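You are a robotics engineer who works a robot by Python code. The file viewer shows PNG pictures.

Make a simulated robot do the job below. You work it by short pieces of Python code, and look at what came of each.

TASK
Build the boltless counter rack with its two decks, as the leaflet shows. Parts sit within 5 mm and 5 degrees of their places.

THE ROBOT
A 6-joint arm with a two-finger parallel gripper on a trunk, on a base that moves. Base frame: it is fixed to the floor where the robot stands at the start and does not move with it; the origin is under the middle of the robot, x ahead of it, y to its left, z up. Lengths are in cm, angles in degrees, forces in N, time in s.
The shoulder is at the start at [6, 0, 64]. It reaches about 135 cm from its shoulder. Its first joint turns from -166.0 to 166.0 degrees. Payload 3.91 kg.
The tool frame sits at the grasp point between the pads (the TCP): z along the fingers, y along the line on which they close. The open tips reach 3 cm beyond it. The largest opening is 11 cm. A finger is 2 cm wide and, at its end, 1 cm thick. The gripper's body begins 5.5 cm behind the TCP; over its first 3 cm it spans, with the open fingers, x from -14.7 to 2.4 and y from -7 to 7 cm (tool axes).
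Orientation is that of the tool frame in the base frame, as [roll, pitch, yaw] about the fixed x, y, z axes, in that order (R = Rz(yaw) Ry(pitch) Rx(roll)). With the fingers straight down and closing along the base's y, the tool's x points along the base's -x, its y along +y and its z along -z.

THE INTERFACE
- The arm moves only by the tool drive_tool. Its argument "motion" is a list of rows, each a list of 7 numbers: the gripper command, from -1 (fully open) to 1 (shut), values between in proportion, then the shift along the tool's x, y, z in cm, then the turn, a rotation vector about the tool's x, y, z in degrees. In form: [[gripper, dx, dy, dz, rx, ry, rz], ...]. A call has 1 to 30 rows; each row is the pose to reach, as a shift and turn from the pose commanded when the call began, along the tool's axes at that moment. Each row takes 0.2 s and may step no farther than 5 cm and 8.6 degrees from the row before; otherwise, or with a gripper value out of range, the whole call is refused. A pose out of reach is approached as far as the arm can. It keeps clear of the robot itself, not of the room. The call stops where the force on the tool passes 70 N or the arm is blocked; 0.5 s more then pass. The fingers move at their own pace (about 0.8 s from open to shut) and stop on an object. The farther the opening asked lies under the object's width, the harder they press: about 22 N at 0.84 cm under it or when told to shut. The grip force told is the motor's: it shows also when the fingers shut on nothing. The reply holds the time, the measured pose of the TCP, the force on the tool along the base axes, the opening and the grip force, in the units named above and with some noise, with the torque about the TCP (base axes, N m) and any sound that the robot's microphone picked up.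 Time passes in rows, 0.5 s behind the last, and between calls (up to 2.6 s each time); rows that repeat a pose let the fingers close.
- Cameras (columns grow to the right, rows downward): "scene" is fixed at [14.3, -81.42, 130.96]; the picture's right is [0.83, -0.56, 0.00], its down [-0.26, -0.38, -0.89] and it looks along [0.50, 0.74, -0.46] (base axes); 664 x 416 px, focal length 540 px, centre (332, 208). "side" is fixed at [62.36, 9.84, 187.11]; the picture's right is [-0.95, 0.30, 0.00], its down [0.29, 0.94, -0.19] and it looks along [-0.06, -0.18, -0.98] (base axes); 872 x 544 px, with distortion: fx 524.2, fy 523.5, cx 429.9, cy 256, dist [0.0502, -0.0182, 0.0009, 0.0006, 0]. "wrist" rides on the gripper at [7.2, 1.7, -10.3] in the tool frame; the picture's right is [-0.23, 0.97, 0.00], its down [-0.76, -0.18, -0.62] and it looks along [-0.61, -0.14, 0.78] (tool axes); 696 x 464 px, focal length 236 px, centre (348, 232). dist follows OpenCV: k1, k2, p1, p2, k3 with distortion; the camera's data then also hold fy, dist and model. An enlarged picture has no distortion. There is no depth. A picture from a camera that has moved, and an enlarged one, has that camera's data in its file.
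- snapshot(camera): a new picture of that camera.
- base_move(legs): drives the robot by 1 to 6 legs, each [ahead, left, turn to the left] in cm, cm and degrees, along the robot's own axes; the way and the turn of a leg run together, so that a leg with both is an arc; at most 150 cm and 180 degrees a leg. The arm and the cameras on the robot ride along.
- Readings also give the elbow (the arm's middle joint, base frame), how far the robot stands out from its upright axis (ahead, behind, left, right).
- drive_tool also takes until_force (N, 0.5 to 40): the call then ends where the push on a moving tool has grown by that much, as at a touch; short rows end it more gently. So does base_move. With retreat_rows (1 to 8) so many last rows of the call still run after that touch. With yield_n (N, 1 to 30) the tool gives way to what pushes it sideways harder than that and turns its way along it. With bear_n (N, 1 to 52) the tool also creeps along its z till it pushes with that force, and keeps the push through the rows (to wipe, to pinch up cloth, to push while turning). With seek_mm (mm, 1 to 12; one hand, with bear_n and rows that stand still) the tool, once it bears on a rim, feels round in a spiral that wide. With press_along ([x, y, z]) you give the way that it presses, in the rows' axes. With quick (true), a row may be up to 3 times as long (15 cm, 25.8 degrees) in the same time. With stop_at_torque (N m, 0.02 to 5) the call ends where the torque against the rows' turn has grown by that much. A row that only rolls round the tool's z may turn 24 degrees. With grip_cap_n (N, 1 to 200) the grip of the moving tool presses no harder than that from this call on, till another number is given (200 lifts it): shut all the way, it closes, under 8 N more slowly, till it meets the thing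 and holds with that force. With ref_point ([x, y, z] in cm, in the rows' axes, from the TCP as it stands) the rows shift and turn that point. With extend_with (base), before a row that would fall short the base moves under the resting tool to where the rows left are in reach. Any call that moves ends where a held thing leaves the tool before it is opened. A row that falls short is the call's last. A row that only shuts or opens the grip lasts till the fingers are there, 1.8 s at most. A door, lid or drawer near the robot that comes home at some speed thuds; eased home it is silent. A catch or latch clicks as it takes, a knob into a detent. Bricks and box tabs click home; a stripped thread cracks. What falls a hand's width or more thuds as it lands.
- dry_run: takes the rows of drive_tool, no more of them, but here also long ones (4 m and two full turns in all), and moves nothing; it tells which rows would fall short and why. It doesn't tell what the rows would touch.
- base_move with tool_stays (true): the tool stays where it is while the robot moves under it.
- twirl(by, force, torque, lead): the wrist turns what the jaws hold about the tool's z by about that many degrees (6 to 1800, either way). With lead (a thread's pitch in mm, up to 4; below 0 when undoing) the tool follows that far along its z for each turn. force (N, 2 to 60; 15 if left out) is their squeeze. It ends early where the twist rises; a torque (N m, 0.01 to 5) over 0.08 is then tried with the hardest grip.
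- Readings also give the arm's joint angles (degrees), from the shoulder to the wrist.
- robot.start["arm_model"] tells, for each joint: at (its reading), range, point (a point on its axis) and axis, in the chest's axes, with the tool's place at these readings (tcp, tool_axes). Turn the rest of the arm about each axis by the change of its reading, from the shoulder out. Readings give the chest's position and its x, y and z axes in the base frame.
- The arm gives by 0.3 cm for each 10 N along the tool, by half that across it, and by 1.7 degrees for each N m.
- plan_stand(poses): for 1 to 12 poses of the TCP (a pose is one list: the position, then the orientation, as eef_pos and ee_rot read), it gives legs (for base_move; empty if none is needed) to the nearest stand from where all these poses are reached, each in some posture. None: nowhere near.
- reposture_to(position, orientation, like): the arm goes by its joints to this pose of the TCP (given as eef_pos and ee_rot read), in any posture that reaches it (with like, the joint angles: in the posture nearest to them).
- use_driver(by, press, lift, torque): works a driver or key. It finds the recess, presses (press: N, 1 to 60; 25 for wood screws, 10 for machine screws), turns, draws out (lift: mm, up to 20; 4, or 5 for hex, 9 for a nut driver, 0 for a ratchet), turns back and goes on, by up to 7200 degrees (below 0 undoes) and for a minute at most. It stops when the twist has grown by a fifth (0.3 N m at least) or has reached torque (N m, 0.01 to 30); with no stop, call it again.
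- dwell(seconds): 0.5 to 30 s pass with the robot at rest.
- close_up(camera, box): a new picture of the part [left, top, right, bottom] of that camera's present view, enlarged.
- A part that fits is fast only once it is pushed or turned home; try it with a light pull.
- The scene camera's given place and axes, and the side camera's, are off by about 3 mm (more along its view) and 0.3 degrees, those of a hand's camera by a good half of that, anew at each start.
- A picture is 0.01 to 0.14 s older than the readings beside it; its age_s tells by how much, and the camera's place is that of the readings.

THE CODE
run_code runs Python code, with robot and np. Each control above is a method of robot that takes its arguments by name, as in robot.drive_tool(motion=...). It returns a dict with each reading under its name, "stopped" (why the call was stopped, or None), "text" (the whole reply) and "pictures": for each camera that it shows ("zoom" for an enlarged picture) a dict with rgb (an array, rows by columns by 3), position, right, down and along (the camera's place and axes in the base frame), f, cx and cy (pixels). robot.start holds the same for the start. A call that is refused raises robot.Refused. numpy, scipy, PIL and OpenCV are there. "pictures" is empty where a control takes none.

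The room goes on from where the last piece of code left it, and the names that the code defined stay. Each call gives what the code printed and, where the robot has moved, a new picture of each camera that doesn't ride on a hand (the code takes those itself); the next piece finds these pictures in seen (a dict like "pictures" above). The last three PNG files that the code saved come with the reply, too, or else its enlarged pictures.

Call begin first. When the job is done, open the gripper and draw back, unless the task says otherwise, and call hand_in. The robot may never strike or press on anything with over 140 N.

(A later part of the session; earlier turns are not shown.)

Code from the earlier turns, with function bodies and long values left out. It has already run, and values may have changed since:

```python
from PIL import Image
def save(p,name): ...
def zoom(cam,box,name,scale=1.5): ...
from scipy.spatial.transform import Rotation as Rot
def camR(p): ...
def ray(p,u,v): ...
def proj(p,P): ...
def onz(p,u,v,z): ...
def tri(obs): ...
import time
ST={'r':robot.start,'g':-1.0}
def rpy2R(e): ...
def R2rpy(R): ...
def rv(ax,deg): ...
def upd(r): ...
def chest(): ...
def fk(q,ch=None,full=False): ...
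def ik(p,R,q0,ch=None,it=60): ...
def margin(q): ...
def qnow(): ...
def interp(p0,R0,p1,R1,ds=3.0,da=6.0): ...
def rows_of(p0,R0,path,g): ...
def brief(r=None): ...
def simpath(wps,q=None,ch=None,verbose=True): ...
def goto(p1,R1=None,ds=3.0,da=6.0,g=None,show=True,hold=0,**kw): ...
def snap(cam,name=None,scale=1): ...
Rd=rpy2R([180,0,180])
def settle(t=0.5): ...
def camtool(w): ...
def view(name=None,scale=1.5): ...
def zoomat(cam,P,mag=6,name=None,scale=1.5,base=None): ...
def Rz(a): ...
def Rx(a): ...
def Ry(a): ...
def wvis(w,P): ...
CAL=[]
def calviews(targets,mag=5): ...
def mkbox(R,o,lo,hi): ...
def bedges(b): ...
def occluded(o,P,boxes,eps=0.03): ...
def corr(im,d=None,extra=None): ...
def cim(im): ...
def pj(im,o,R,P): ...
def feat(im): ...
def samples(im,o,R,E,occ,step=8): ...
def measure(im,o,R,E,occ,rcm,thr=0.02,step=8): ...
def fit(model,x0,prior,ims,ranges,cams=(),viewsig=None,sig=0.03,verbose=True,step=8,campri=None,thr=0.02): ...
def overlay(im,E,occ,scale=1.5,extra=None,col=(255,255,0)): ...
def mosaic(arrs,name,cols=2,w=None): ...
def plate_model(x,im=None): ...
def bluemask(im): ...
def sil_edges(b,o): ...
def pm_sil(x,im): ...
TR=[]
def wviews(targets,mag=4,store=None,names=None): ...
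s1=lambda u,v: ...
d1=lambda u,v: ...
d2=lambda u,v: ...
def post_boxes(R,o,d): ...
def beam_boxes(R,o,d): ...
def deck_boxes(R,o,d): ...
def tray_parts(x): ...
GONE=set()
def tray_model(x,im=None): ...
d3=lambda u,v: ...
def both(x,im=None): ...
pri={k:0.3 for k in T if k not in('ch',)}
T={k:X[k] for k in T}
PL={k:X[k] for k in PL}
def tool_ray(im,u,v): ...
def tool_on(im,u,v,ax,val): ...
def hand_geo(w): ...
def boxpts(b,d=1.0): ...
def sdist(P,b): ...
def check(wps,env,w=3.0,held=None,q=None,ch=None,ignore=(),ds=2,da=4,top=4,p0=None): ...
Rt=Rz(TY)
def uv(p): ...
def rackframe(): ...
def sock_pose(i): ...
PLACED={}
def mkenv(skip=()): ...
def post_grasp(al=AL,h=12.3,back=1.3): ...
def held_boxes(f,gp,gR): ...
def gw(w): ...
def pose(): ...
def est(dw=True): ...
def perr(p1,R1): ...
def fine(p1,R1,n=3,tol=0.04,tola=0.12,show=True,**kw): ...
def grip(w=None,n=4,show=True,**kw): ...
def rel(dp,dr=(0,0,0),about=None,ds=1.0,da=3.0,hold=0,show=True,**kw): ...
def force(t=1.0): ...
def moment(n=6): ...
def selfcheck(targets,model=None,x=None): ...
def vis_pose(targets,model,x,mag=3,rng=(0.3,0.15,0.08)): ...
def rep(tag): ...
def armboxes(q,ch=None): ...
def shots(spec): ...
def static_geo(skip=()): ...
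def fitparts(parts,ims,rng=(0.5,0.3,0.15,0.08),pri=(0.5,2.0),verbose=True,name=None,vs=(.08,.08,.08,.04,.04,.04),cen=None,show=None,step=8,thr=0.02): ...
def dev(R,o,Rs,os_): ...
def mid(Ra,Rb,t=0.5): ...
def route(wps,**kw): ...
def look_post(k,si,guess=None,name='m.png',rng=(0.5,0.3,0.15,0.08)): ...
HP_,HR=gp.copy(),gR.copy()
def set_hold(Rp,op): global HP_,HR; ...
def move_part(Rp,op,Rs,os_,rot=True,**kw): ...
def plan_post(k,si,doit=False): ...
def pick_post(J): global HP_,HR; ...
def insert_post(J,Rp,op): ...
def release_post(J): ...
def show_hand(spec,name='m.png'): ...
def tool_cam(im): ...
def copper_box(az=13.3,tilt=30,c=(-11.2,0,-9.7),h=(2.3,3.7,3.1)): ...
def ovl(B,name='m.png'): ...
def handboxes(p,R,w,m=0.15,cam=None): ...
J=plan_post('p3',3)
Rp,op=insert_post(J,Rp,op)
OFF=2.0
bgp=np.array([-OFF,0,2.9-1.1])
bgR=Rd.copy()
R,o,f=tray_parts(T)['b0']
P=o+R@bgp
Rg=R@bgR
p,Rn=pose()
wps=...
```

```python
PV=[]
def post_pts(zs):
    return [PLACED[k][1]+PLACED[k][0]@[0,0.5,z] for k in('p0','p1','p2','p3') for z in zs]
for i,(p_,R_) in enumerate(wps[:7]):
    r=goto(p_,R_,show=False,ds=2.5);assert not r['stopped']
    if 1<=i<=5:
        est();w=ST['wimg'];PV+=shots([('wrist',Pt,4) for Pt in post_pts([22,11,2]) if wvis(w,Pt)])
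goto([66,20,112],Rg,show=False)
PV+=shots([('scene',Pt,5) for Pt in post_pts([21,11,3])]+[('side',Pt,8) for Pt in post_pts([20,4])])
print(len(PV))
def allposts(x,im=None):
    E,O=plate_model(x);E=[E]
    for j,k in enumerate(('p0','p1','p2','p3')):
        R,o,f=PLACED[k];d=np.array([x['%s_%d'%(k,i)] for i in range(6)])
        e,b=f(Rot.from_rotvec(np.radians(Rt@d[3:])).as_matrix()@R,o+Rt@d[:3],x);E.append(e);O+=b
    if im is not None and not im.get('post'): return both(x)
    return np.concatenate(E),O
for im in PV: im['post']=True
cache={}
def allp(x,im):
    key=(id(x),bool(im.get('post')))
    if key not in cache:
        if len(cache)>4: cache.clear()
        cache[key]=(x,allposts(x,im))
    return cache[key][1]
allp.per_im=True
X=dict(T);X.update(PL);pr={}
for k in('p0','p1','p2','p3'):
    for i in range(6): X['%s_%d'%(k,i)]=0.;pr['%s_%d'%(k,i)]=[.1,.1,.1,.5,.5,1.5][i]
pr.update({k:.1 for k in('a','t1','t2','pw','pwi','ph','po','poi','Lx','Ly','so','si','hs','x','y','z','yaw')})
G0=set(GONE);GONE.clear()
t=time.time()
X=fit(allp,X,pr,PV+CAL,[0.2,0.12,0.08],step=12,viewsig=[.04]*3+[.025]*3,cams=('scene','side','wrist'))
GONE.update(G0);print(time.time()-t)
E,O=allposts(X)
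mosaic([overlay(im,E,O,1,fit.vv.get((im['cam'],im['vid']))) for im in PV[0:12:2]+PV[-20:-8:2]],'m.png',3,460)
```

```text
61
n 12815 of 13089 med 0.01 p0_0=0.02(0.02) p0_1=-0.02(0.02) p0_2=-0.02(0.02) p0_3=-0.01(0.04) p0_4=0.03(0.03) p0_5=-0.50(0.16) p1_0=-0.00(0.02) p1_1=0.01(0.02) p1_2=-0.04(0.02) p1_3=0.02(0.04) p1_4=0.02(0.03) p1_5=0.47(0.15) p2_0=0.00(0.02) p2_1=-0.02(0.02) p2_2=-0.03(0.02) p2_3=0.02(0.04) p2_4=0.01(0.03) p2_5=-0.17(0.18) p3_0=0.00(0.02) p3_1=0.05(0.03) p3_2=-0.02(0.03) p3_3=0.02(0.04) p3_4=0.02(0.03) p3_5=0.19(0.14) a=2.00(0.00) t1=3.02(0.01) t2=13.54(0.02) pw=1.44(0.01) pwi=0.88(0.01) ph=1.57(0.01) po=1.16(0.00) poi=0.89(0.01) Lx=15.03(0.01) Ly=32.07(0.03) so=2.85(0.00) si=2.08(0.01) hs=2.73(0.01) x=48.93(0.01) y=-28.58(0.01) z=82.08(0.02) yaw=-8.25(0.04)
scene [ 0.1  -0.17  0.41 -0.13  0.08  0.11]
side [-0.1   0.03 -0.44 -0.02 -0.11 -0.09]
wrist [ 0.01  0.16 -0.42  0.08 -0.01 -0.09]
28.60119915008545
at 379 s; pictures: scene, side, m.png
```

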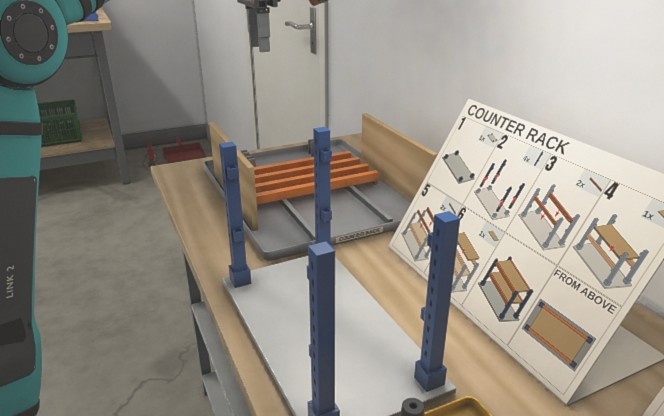

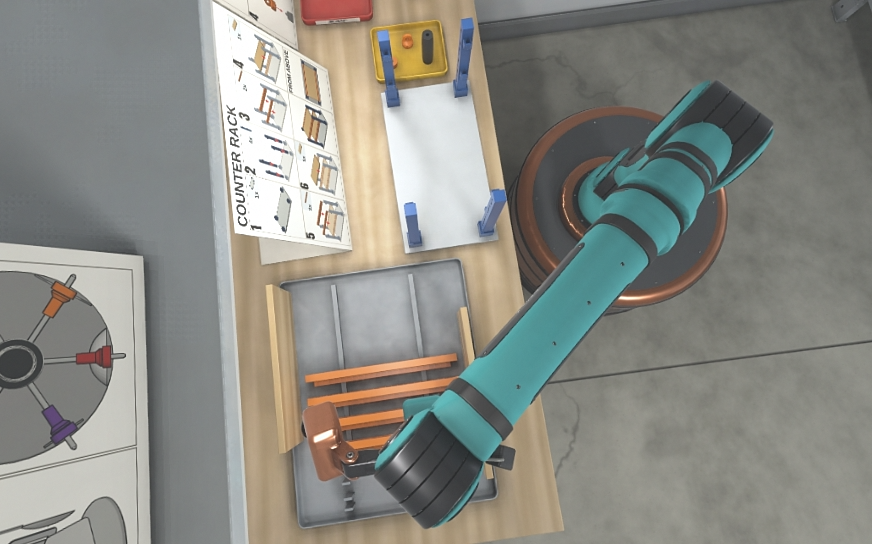

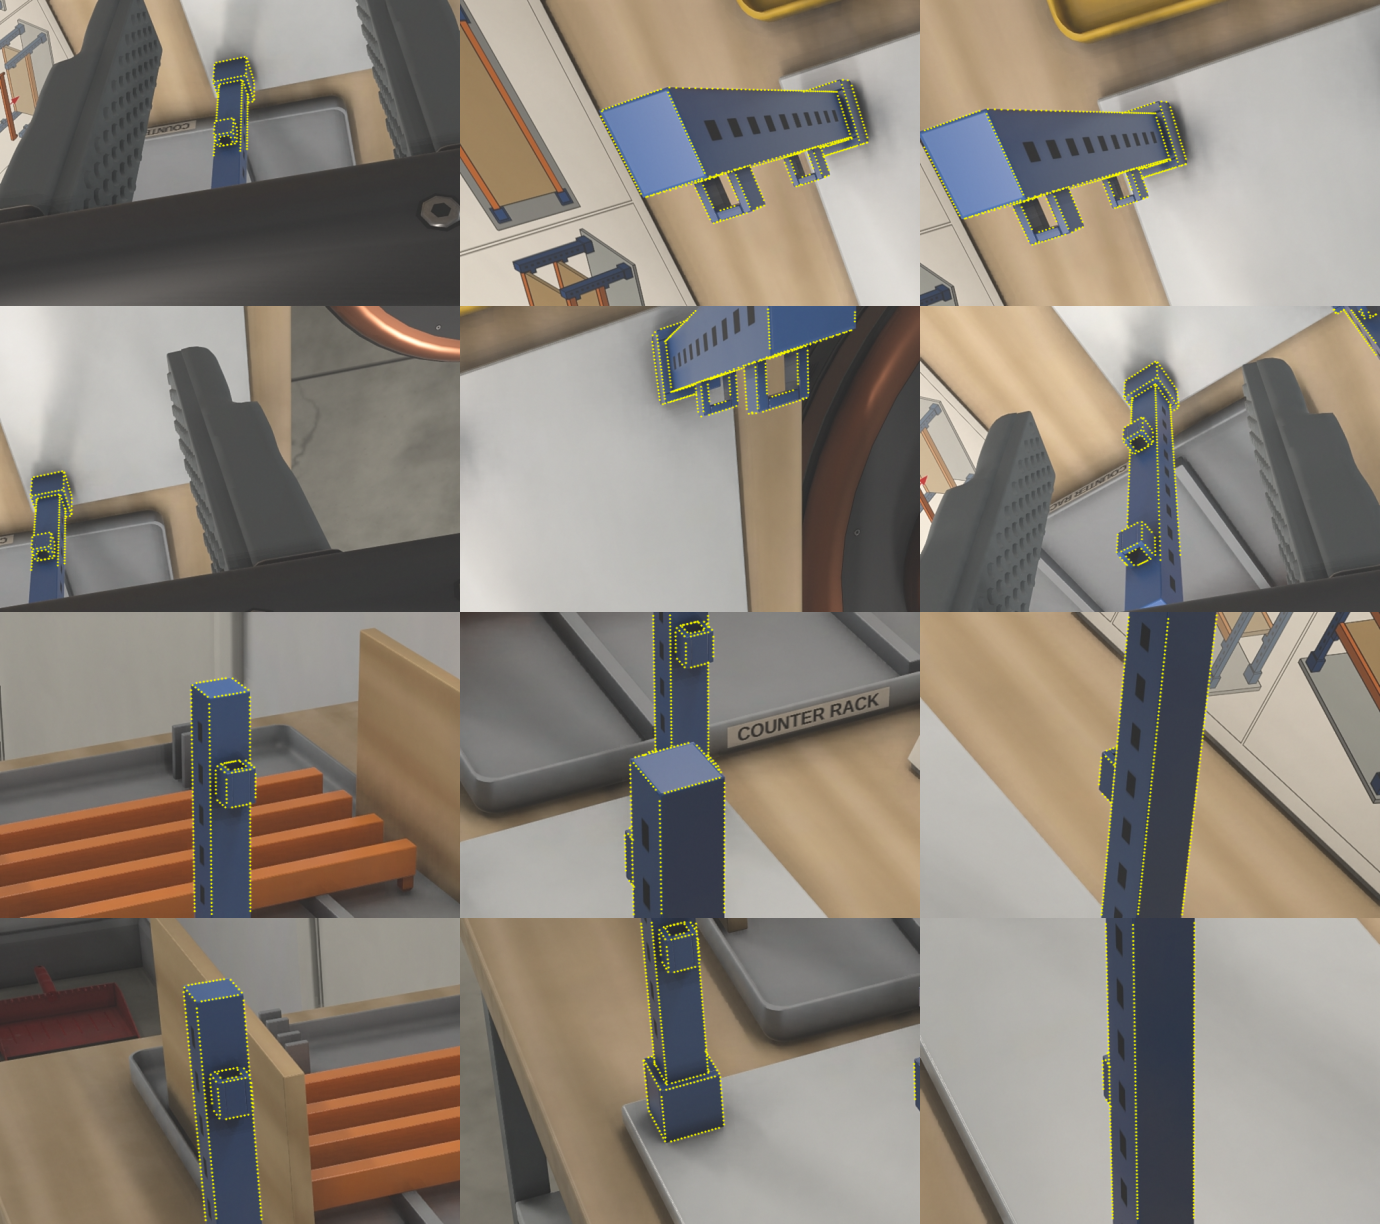

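```python
for k in('p0','p1','p2','p3'):
    R,o,f=PLACED[k];d=np.array([X['%s_%d'%(k,i)] for i in range(6)])
    PLACED[k]=(Rot.from_rotvec(np.radians(Rt@d[3:])).as_matrix()@R,o+Rt@d[:3],f)
T={k:X[k] for k in T};PL={k:X[k] for k in PL}
A=[];sv=set()
for im in TR+CAL:
    if im['cam']=='wrist' and im['vid'] not in sv:
        sv.add(im['vid']);p_,R_=im['pose'];o,Rc=corr(im);A.append(np.r_[R_.T@(o-p_),np.degrees(Rot.from_matrix(R_.T@Rc).as_rotvec())])
A=np.array(A);CT=A.mean(0)[:3];CR=Rot.from_rotvec(np.radians(A.mean(0)[3:6])).as_matrix();print(A.mean(0))
G0=set(GONE);GONE.clear()
T=fit(tray_model,T,{k:v for k,v in pri.items() if k[0] in 'bdl' or k[:2] in('px','py','pz')},TR,[0.15,0.1],step=14,viewsig=[.04]*3+[.03]*3)
GONE.update(G0)
R,o,f=tray_parts(T)['b0']
z=zoomat('scene',o+R@[14.3,0,-2],14,'z1.png')
z2=zoomat('scene',o+R@[-14.3,0,-2],10,'z2.png')
E,O=tray_model(T);Image.fromarray(overlay(z,E,O,1.5)).save('z3.png')
```

```text
[  7.34   1.78 -10.79 -27.33 -34.47  98.73]
n 16231 of 16692 med 0.013 pz=80.92(0.00) bL=29.95(0.02) bt=1.41(0.00) bh=1.86(0.02) le=1.33(0.01) lz=1.22(0.01) lh=0.71(0.02) lw=1.01(0.00) bz=81.89(0.00) dL=29.43(0.01) dW=13.38(0.02) dT=1.15(0.01) dz=91.93(0.01) px0=70.06(0.01) py0=-6.50(0.00) pyaw0=-9.17(0.03) px1=70.70(0.01) py1=-2.54(0.00) pyaw1=-9.18(0.02) px2=71.34(0.01) py2=1.41(0.00) pyaw2=-9.16(0.02) px3=71.98(0.01) py3=5.37(0.00) pyaw3=-9.17(0.03) bx0=72.50(0.01) by0=9.36(0.00) byaw0=-9.20(0.02) bx1=73.21(0.02) by1=13.80(0.00) byaw1=-9.17(0.03) bx2=73.93(0.01) by2=18.26(0.00) byaw2=-9.16(0.02) bx3=74.64(0.01) by3=22.71(0.00) byaw3=-9.14(0.02) dx0=56.62(0.00) dy0=18.02(0.01) dyaw0=-9.07(0.03) dx1=89.38(0.01) dy1=3.52(0.01) dyaw1=-9.18(0.03)
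at 379 s; pictures: z1.png, z2.png, z3.png
```

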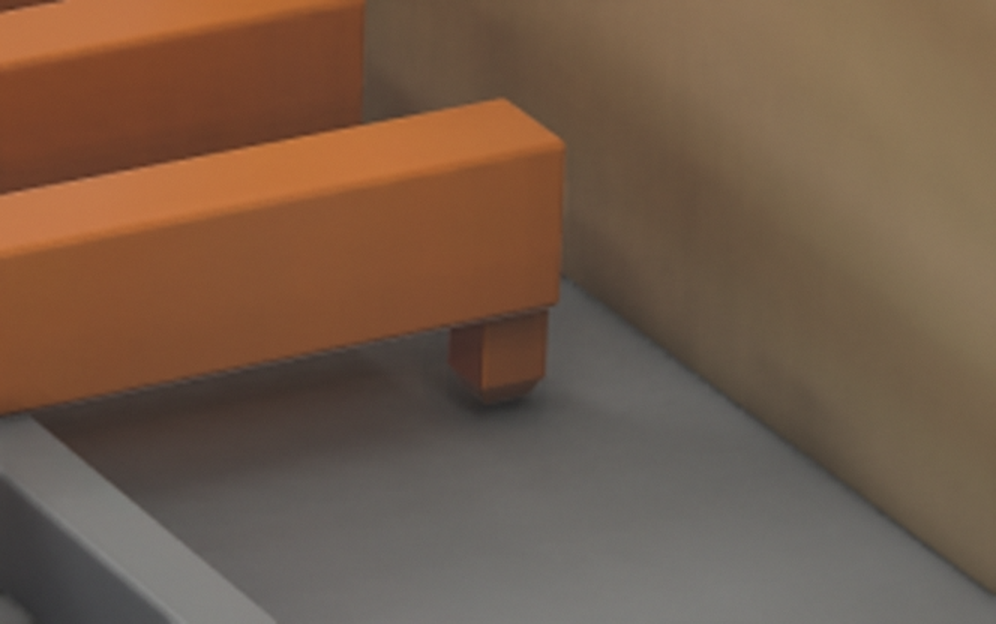

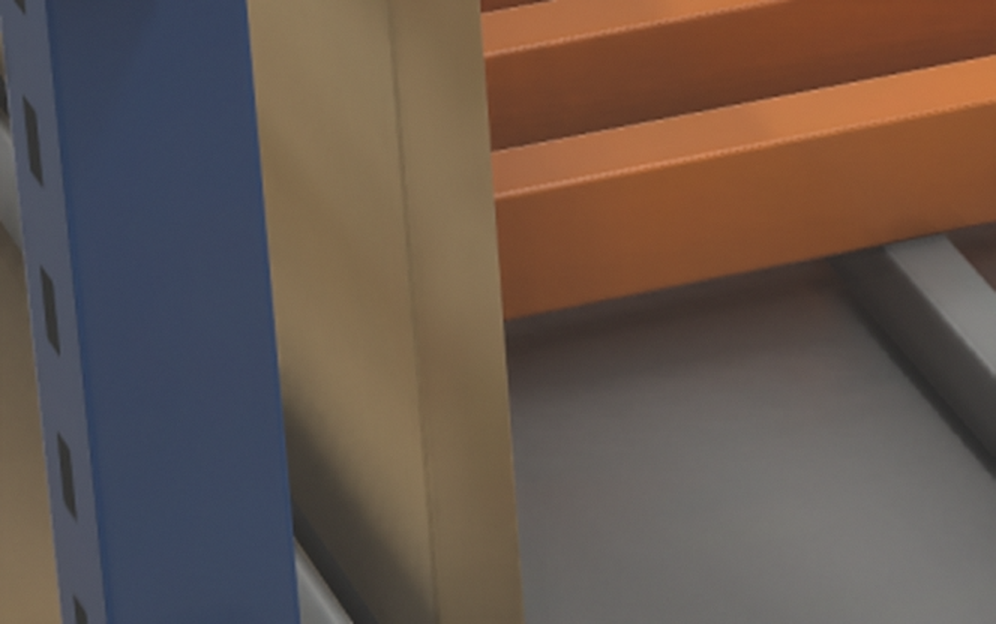

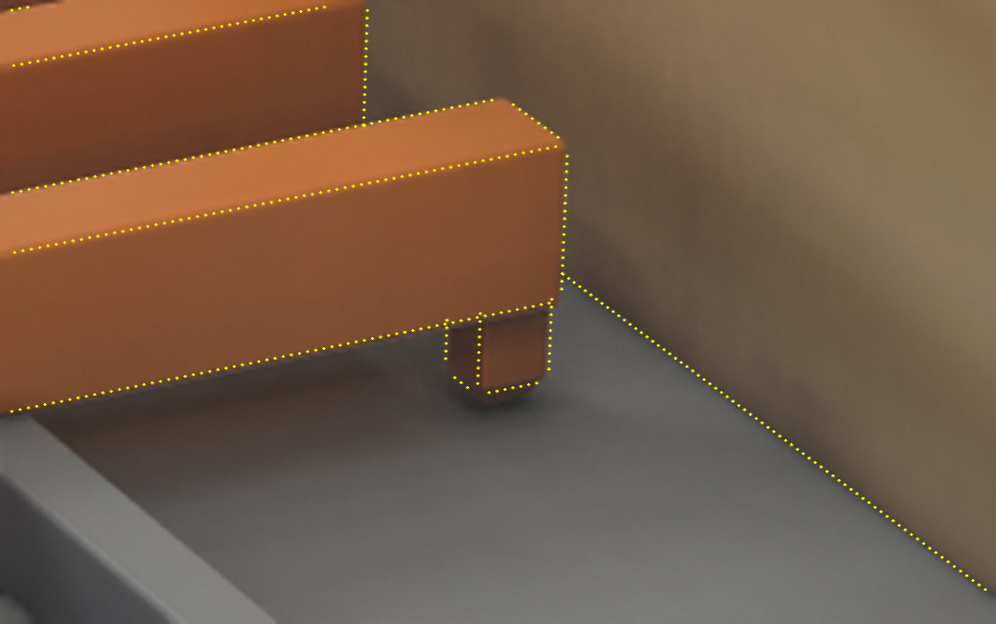

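```python
T.update(bh=1.92,te=0.0,tl=0.8,tw=0.8,th=1.05,bL=29.93)
OFF=2.2;bgp=np.array([-OFF,0,2.9-1.08]);bgR=Rd.copy()
def beam_target(side,level):
    """side +1 far, -1 near; level 0 lower, 1 upper"""
    ks=('p0','p1') if side>0 else ('p2','p3');t=T['t2'] if level==0 else T['t1']
    c=[PLACED[k][1]+PLACED[k][0]@[0,1+0.44,T['L']-t] for k in ks]
    d=c[0]-c[1];yaw=np.degrees(np.arctan2(d[1],d[0]))
    return Rz(yaw if side>0 else yaw-180),(c[0]+c[1])/2+[0,0,1.97]
def beam_pose(Rb,ob,duL,duR,dv,dz):
    Rr=Rz(PL['yaw']);return Rz(-np.degrees(np.arcsin((duL-duR)/T['bL'])))@Rb,ob+Rr@[(duL+duR)/2,dv,dz]
def beam_dev(R,o,Rb,ob):
    Rr=Rz(PL['yaw']);s=1 if (Rr.T@Rb[:,0])[1]>0 else -1;e=np.array([s*14.55,0,-3.0]);e2=e*[-1,1,1]
    L=Rr.T@(o+R@e-ob-Rb@e);Rg_=Rr.T@(o+R@e2-ob-Rb@e2)
    return L,Rg_,np.degrees(Rr.T@Rot.from_matrix(R@Rb.T).as_rotvec())
def tool_for(R,o): return o+R@HP_,R@HR
def plan_beam(k,side,level,inside=True):
    global HP_,HR
    R,o,f=tray_parts(T)[k];P=o+R@bgp;Rg=R@bgR;Rb,ob=beam_target(side,level);HP_,HR=bgp.copy(),bgR.copy()
    s=-side if inside else side;p,Rn=pose()
    a=[(np.r_[p[:2],113],Rn),(np.r_[P[:2],111],Rg),(P+[0,0,3.5],Rg)]
    e=lambda *x:tool_for(*beam_pose(Rb,ob,*x))
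    p1,R1=e(s*2.7,s*2.7,-0.35,1.9)
    b=[(np.r_[P[:2],112],Rg),(np.r_[0.6*P[:2]+0.4*p1[:2]+[-5,0],112],mid(Rg,R1,0.7)),(np.r_[p1[:2],112],R1),(p1,R1)]
    env=mkenv(skip=(k,));q,p0=check(a+[(P,Rg)],env,w=2.6)
    hb=held_boxes(beam_boxes,bgp,bgR)
    check(b+[e(0,s*2.7,-0.35,1.9),e(0,0,0,1.9),e(0,0,0,0.05)],env,w=1.4,held=hb,q=q,p0=p0)
    print(' hand only');check(b+[e(0,s*2.7,0.3,1.9),e(0,0,0,0.05)],env,w=1.4,q=q,p0=p0,top=2)
    return dict(k=k,side=side,level=level,a=a,b=b,P=P,Rg=Rg,Rb=Rb,ob=ob,s=s)
J=plan_beam('b0',1,0)
```

```text
[ 66.   19.7 113. ] q [-29  13  68   0  99  38] mg 16 st 1.2 [(18.48, 'p2.0', 'arm19'), (19.48, 'p2.1', 'arm18'), (19.56, 'table', 'arm9'), (19.62, 'd0.0', 'tip1')]
  [ 70.3   9.7 111. ] q [-20  12  71   0  96  30] mg 17 st 1.5 [(16.21, 'p2.0', 'arm32'), (17.22, 'wall', 'copper'), (18.9, 'p2.1', 'arm18'), (19.26, 'table', 'arm9')]
  [70.3  9.7 87.2] q [-20  13  96   0  71  30] mg 21 st 2.6 [(2.84, 'b1.0', 'tip1'), (4.33, 'd1.0', 'copper'), (4.66, 'b1.1', 'tip1'), (5.71, 'trayfloor', 'tip-1')]
  [70.3  9.7 83.7] q [-20  14  98   0  68  30] mg 45 st 1.7 [(1.5, 'b1.0', 'tip1'), (2.21, 'trayfloor', 'tip-1'), (2.41, 'table', 'tip-1'), (2.91, 'b1.1', 'tip1')]
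  [ 70.3   9.7 112. ] q [-20  13  70   0  97  30] mg 18 st 2.5 [(1.5, 'd0.0', 'held'), (2.06, 'd1.0', 'held'), (2.08, 'b1.0', 'held'), (2.2, 'trayfloor', 'held')]
  [ 58.5  -6.9 112. ] q [ -8  -3  89   0  95 -46] mg 18 st 4.9 [(5.33, 'p0.0', 'held'), (7.35, 'p2.0', 'held'), (8.56, 'p0.1', 'held'), (9.56, 'p2.1', 'held')]
  [ 53.3 -31.8 112. ] q [  19   -6   91    0   95 -100] mg 20 st 4.3 [(3.89, 'p0.0', 'held'), (4.08, 'p1.0', 'held'), (6.95, 'p0.1', 'held'), (7.06, 'p1.1', 'held')]
  [ 53.3 -31.8  95.5] q [  19   -6  109    0   77 -100] mg 22 st 2.2 [(1.0, 'p1.0', 'held'), (1.09, 'p0.0', 'held'), (1.27, 'p0.1', 'held'), (1.27, 'p1.1', 'held')]
  [ 54.5 -32.   95.5] q [ 18  -5 108   0  77 -95] mg 38 st 2.7 [(0.43, 'p0.0', 'held'), (0.89, 'p0.2', 'held'), (1.0, 'p1.0', 'held'), (1.58, 'p0.1', 'copper')]
  [ 56.  -31.8  95.5] q [ 18  -4 107   0  77 -99] mg 38 st 2.3 [(-0.11, 'p1.0', 'held'), (0.07, 'p0.0', 'held'), (0.89, 'p0.2', 'held'), (0.91, 'p1.2', 'held')]
  [ 56.  -31.8  93.7] q [ 18  -4 108   0  75 -99] mg 39 st 1.9 [(-0.48, 'p0.2', 'held'), (-0.48, 'p1.2', 'held'), (0.07, 'p0.0', 'held'), (0.07, 'p1.0', 'held')]
 hand only
  [ 70.3   9.7 112. ] q [-20  13  70   0  97  30] mg 18 st 2.5 [(2.25, 'b1.0', 'tip1'), (4.05, 'b1.1', 'tip1')]
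  [ 58.5  -6.9 112. ] q [ -8  -3  89   0  95 -46] mg 18 st 4.9 [(7.07, 'p0.0', 'tip-1'), (10.69, 'p0.1', 'tip-1')]
  [ 53.3 -31.8 112. ] q [  19   -6   91    0   95 -100] mg 20 st 4.3 [(5.73, 'p0.0', 'tip-1'), (8.75, 'p0.1', 'tip-1')]
  [ 53.3 -31.8  95.5] q [  19   -6  109    0   77 -100] mg 22 st 2.2 [(1.54, 'p0.1', 'copper'), (2.69, 'p0.0', 'copper')]
  [ 54.6 -31.3  95.5] q [ 18  -5 108   0  77 -94] mg 38 st 3.1 [(0.95, 'p0.1', 'copper'), (2.02, 'p0.0', 'copper')]
  [ 56.  -31.8  93.7] q [ 18  -4 108   0  75 -99] mg 39 st 2.6 [(1.04, 'p0.1', 'copper'), (2.17, 'p0.0', 'copper')]
at 379 s; pictures: none, as the robot has not moved
```

```python
def pick_beam(J):
    ST['g']=gw(2.7)
    r=route(J['a'],ds=2.5,da=6);assert not r['stopped']
    P,Rg=J['P'],J['Rg'];tg=[P+[-6,2,-2],P+[4,-1,-2],P+[-3,9,-2],P+[-3,-7,-2]]
    for i in range(2):
        pv,Rv=vis_pose(tg,tray_model,T);a=np.degrees(Rot.from_matrix(Rv@Rg.T).as_rotvec());print('above',pv-P,a)
        if i==0: d=P-pv;rel([d[0],d[1],-1.2],-a*(np.abs(a)>0.4),show=False,ds=0.6,until_force=6)
    r=rel(P-pv,ds=0.3,until_force=4,show=False)
    pv,Rv=vis_pose(tg,tray_model,T);print('at',pv-P,np.degrees(Rot.from_matrix(Rv@Rg.T).as_rotvec()),force())
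    r=grip(None,5);assert 1.2<r['gripper_width']<1.55
    GONE.add(J['k'])
    r=rel([0,0,2.5],ds=0.5,until_force=8,show=False);assert not r['stopped']
    print('load',moment(3))
def look_beam(J,name='m.png',rng=(0.4,0.25,0.15,0.08),guess=None,posts=True,show=None,verbose=False):
    p,R=est();k=J['k']
    if guess is None: Rp=R@HR.T;op=p-Rp@HP_
    else: Rp,op=guess
    e1,e2=op+Rp@[13.5,0,-1.8],op+Rp@[-13.5,0,-1.8]
    if e1[1]<e2[1]: e1,e2=e2,e1
    ims=shots([('scene',e1,7),('scene',e2,5),('side',e1,10),('side',e2,10),('wrist',op+Rp@[-5,0,0],2.2),('scene',e1+[0,0,8-14*J['level']],4),('scene',e2+[0,0,8-14*J['level']],3.5),('wrist',op+Rp@[3,0,0],3)])
    parts={k:(Rp,op,beam_boxes)};pr={k:(0.4,1.5)}
    if posts:
        for q in (('p0','p1') if J['side']>0 else ('p2','p3')):
            parts[q]=PLACED[q]+([0,0,1.5],);pr[q]=(.02,.02,.02,.7,.7,.2)
    out=fitparts(parts,ims,rng=rng,pri=pr,name=name,show=show or [0,1,2,3],verbose=verbose)
    Rp,op,_=out[k];L,Rr_,a=beam_dev(Rp,op,J['Rb'],J['ob'])
    print('  beam L',L,'R',Rr_,'ang',a,'sd',np.array([fit.sd['%s_%d'%(k,j)] for j in range(6)]),[len(r) for r in fit.res])
    for q in out:
        if q!=k:
            t=T['t2'] if J['level']==0 else T['t1'];c=np.array([0,0,T['L']-t]);Rq,oq,_=out[q];R0,o0,_=PLACED[q]
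            print('   ',q,'pocket moved',Rz(PL['yaw']).T@(oq+Rq@c-o0-R0@c))
    look_beam.out=out
    return Rp,op
pick_beam(J)
z=zoomat('scene',J['P'],3.5,'z1.png');snap('wrist','w.png',1.3);
```

```text
pos [70.38, 9.48, 87.24] rot [179.8, 0.0, 170.7] F [-0.2, 0.3, -0.4] M [-0.01, -0.02, 0.04] w 2.69 gf 0.0 q [-20.3, 12.4, 0.0, 95.8, 0.1, 71.3, 29.6] stop None
    joints allow a turn about the tool's z of: [140.0, -200.0]
above [ 0.03 -0.02  3.59] [-0.36  0.13 -0.13]
above [0.1  0.04 2.39] [-0.33  0.22 -0.1 ]
at [-0.18  0.06  0.  ] [-0.26  0.25 -0.11] [ 0.14 -0.05 -0.02]
pos [70.18, 9.66, 83.85] rot [180.0, 0.0, 170.7] F [-0.1, 0.2, 1.9] M [-0.02, 0.11, 0.0] w 1.34 gf 22.1 q [-20.4, 13.3, 0.0, 98.5, 0.0, 68.0, 29.7] stop None
    mean force: [-0.26, -0.32, 0.43] | joints allow a turn about the tool's z of: [140.0, -200.0]
load (array([ 0.08, -0.03, -1.33]), array([-0.02,  0.02, -0.01]))
at 394 s; pictures: scene, side, z1.png, w.png
```

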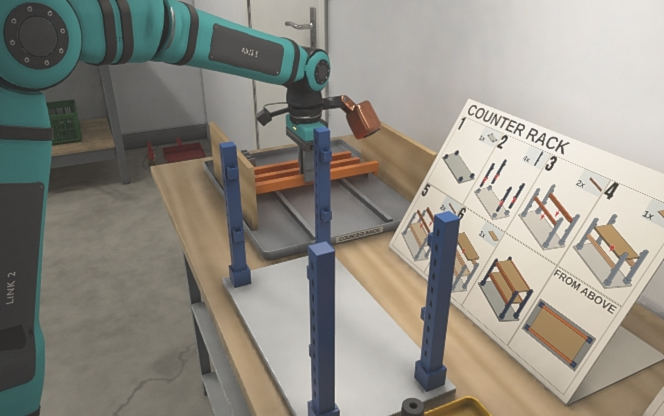

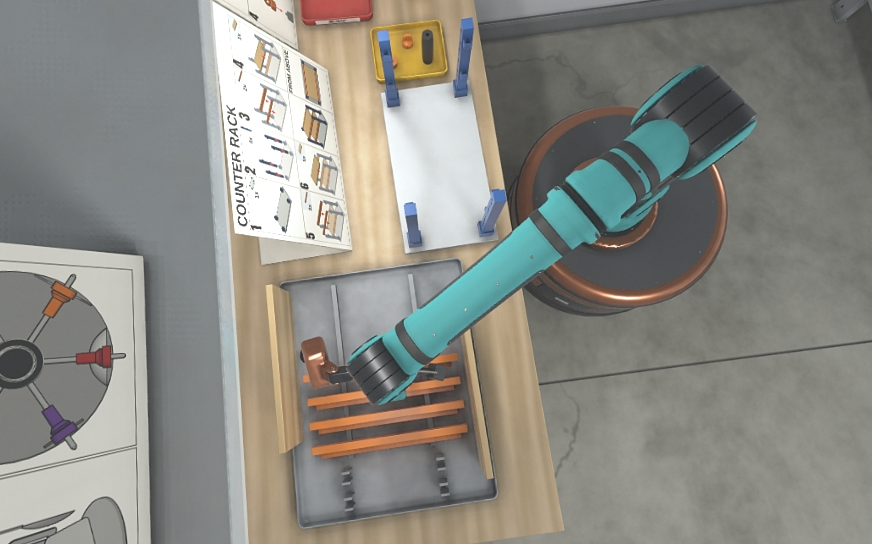

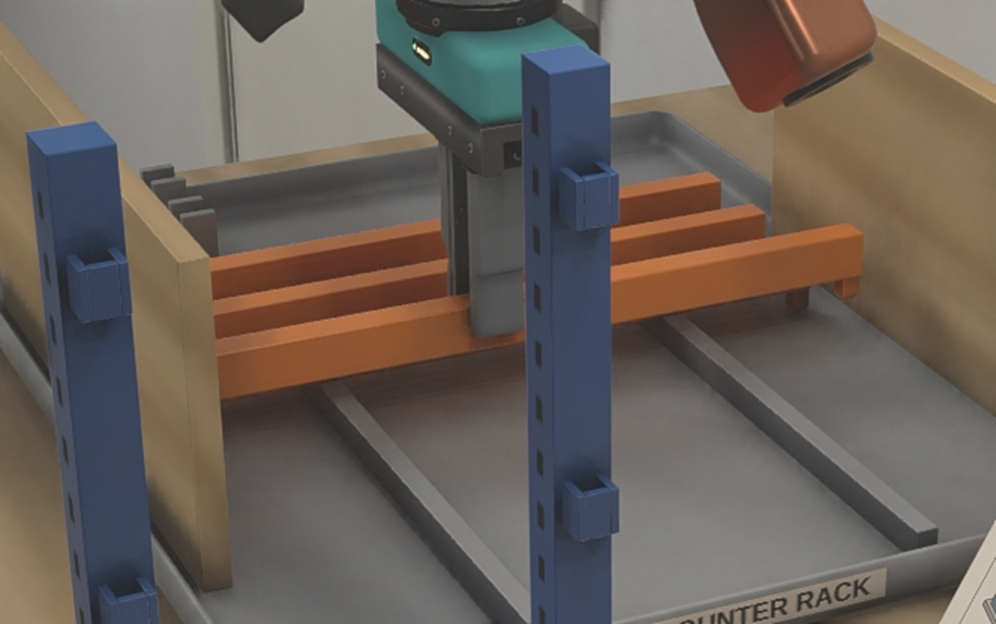

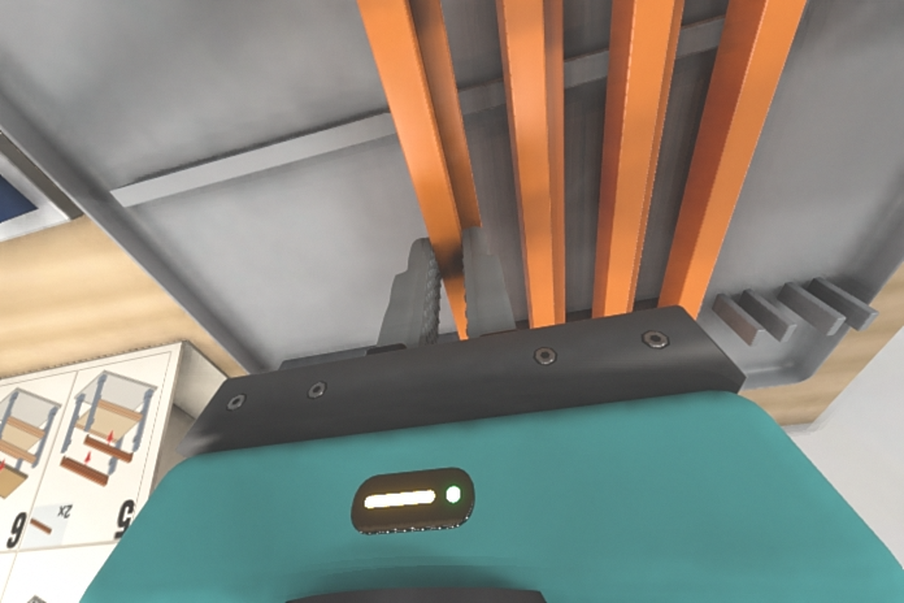

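```python
est()
r=route(J['b'][:3],ds=2,da=5);assert not r['stopped']
est();p1,R1=J['b'][3]
goto(np.r_[p1[:2],109.5],R1,show=False)
Rp,op=look_beam(J,posts=False);set_hold(Rp,op);print(HP_-bgp,np.degrees(Rot.from_matrix(HR@bgR.T).as_rotvec()))
```

```text
pos [53.6, -31.98, 111.93] rot [179.7, -0.1, -98.1] F [0.6, 0.5, -1.7] M [-0.03, -0.01, 0.03] w 1.34 gf 21.5 q [18.6, -6.0, 0.0, 91.2, -0.1, 94.9, -100.5] stop None
    joints allow a turn about the tool's z of: [270.0, -70.0]
  beam L [-2.9  -0.1  15.84] R [-2.71 -0.1  15.74] ang [0.18 0.5  0.38] sd [0.01 0.02 0.01 0.04 0.33 0.05] [279, 322, 249, 0, 225, 37, 255, 129]
[-0.11  0.02  0.02] [-0.89  0.08 -0.18]
at 408 s; pictures: scene, side, m.png
```

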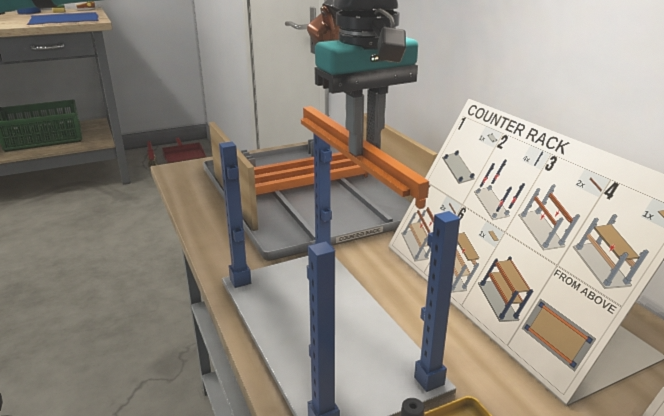

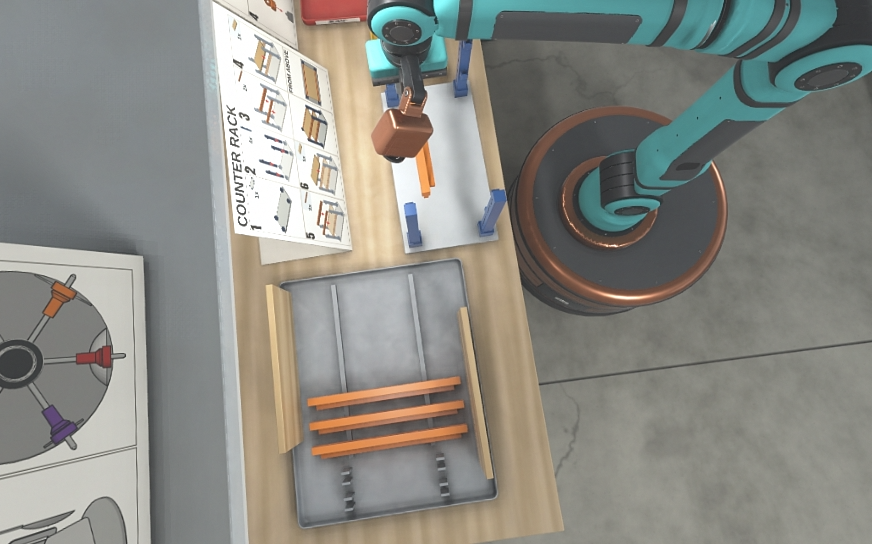

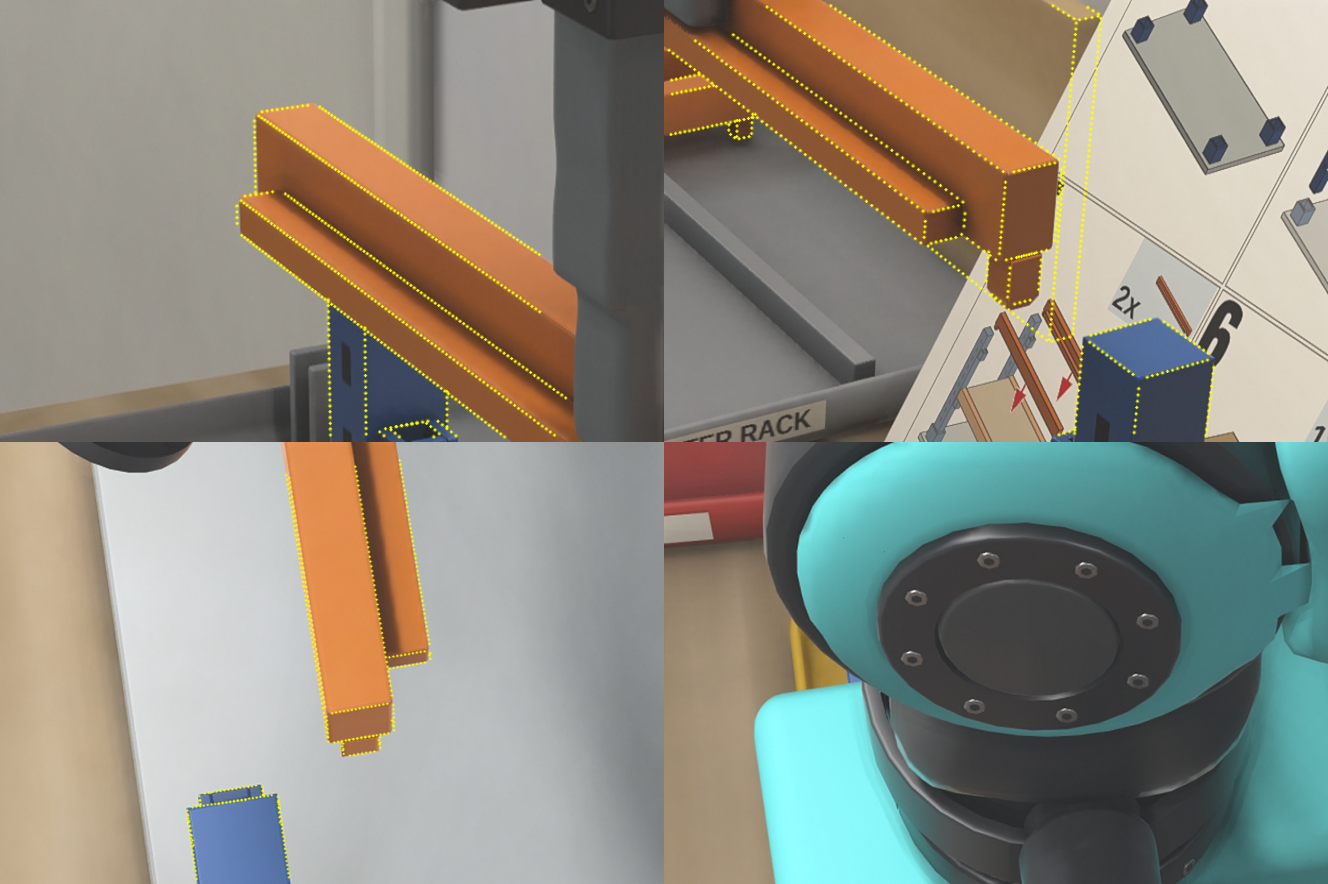

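```python
_sg=static_geo
def static_geo(skip=()):
    E,O=_sg(skip);return E,O+[mkbox(Rt@Ry(30.7),Rt@[73.4,-4,78.3],[0,-110,0],[0.5,0.2,30.8])]
def beam_to(J,Rp,op,duL,duR,dv,dz,rot=True,**kw):
    Rn,on=beam_pose(J['Rb'],J['ob'],duL,duR,dv,dz)
    dr=np.degrees(Rot.from_matrix(Rn@Rp.T).as_rotvec())
    if rot is not True: 
        Rr=Rz(PL['yaw']);dr=Rr@((Rr.T@dr)*np.array(rot))
    c=np.array([0,0,-3.0]);kw.setdefault('show',False)
    return rel(on+Rn@c-op-Rp@c,dr,about=op+Rp@c,**kw)
r=beam_to(J,Rp,op,-2.7,-2.7,-0.4,2.0,rot=[0,0,0],ds=0.6,until_force=4,show=True)
Rp,op=look_beam(J);set_hold(Rp,op)
```

```text
pos [53.28, -31.81, 95.68] rot [-179.7, 0.1, -98.0] F [0.0, 0.6, -1.7] M [-0.06, 0.02, -0.05] w 1.34 gf 22.1 q [18.7, -6.8, 0.0, 109.0, 0.2, 77.3, -100.6] stop None
    joints allow a turn about the tool's z of: [270.0, -70.0]
  beam L [-2.66 -0.26  2.07] R [-2.49 -0.26  2.01] ang [ 0.13 -0.93  0.34] sd [0.01 0.02 0.01 0.06 0.38 0.05] [324, 366, 264, 0, 127, 329, 344, 14]
    p0 pocket moved [-0. -0.  0.]
    p1 pocket moved [-0.   -0.01 -0.  ]
at 415 s; pictures: scene, side, m.png
```

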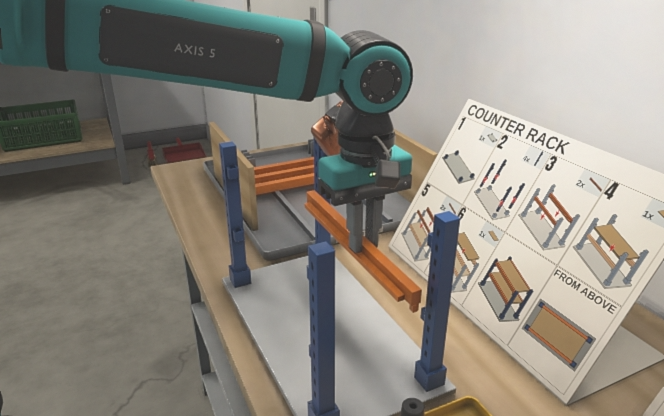

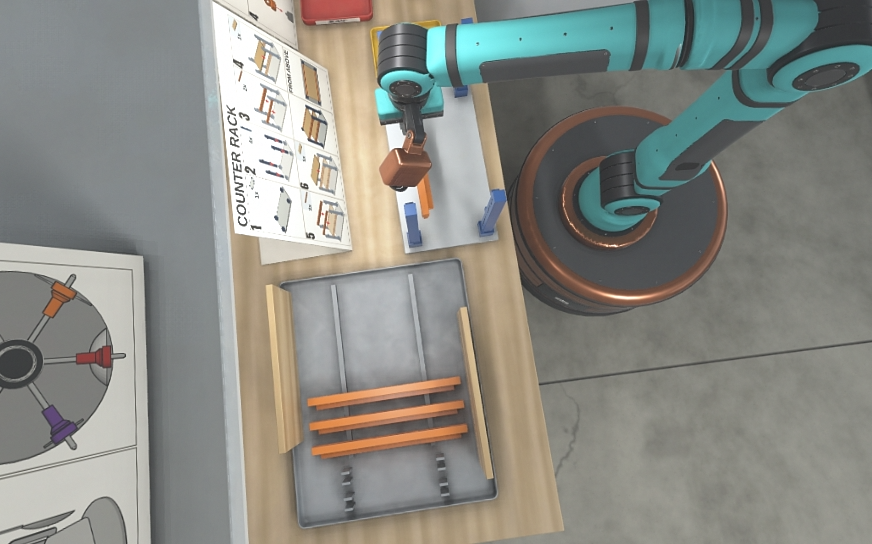

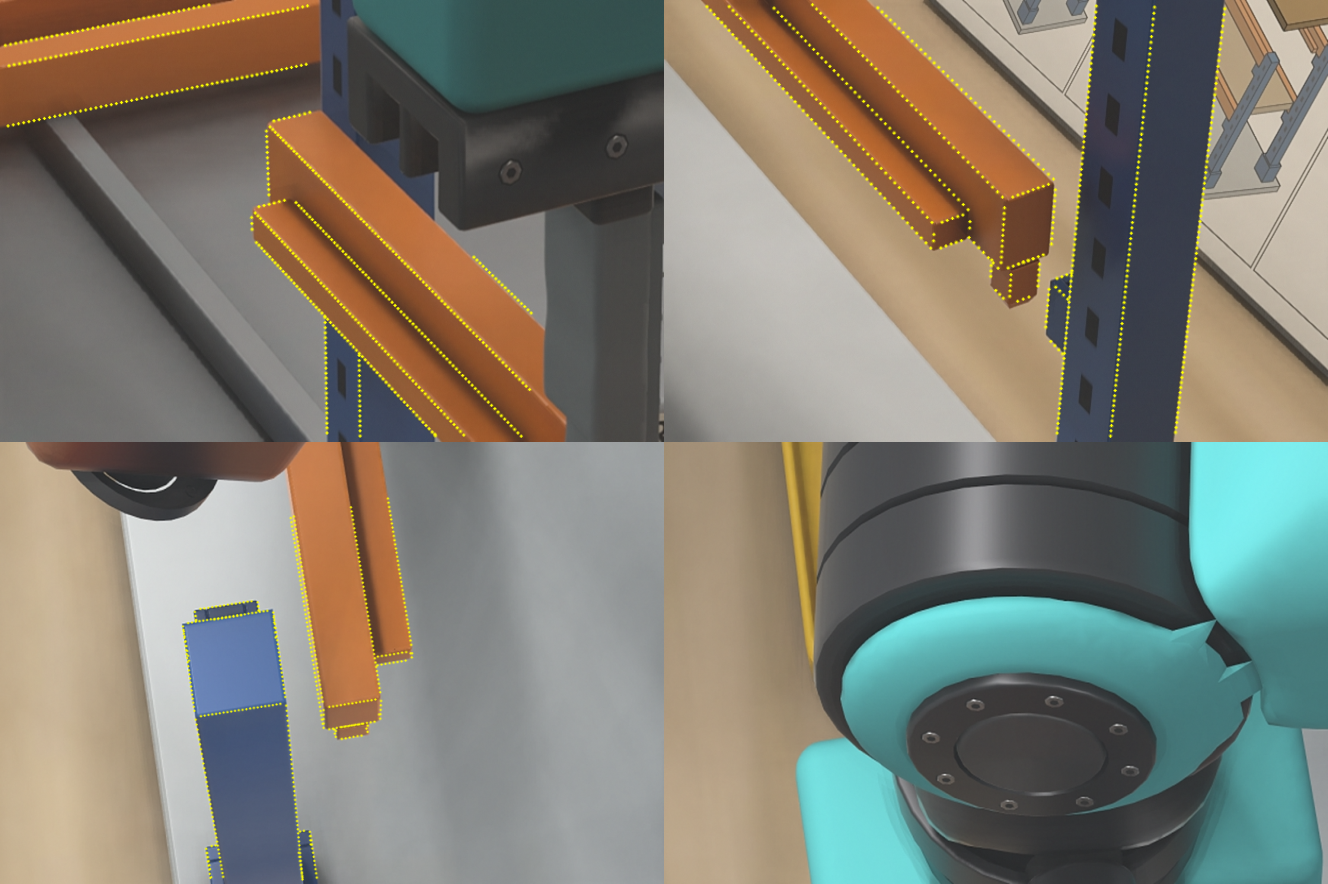

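```python
r=beam_to(J,Rp,op,0,-2.4,-0.35,2.0,rot=[0,0,1],ds=0.25,da=0.8,until_force=3);assert not r['stopped']
Rp,op=look_beam(J,name=None);set_hold(Rp,op)
r=beam_to(J,Rp,op,0,-2.4,0.25,2.0,rot=[0,0,0],ds=0.15,until_force=3,show=True)
print(force())
Rp,op=look_beam(J);set_hold(Rp,op)
```

```text
beam L [-0.07 -0.46  2.19] R [-2.42 -0.36  2.  ] ang [ 0.33 -1.   -4.63] sd [0.01 0.03 0.02 0.08 0.36 0.05] [381, 360, 301, 0, 148, 327, 365, 22]
    p0 pocket moved [ 0.   -0.01 -0.  ]
    p1 pocket moved [-0.   -0.01 -0.  ]
pos [54.55, -31.54, 95.46] rot [-179.8, 0.4, -103.1] F [-0.8, -1.3, -2.2] M [-0.04, 0.0, -0.01] w 1.34 gf 21.1 q [17.9, -5.7, 0.0, 108.1, 0.3, 77.2, -94.9] stop None
    joints allow a turn about the tool's z of: [260.0, -70.0]
[-0.22 -0.67 -1.15]
  beam L [-0.02  0.28  1.95] R [-2.36  0.38  1.78] ang [ 0.29 -1.01 -4.62] sd [0.02 0.03 0.02 0.08 0.36 0.05] [375, 356, 321, 0, 145, 322, 377, 19]
    p0 pocket moved [ 0.    0.23 -0.  ]
    p1 pocket moved [ 0.   -0.01 -0.  ]
at 421 s; pictures: scene, side, m.png
```

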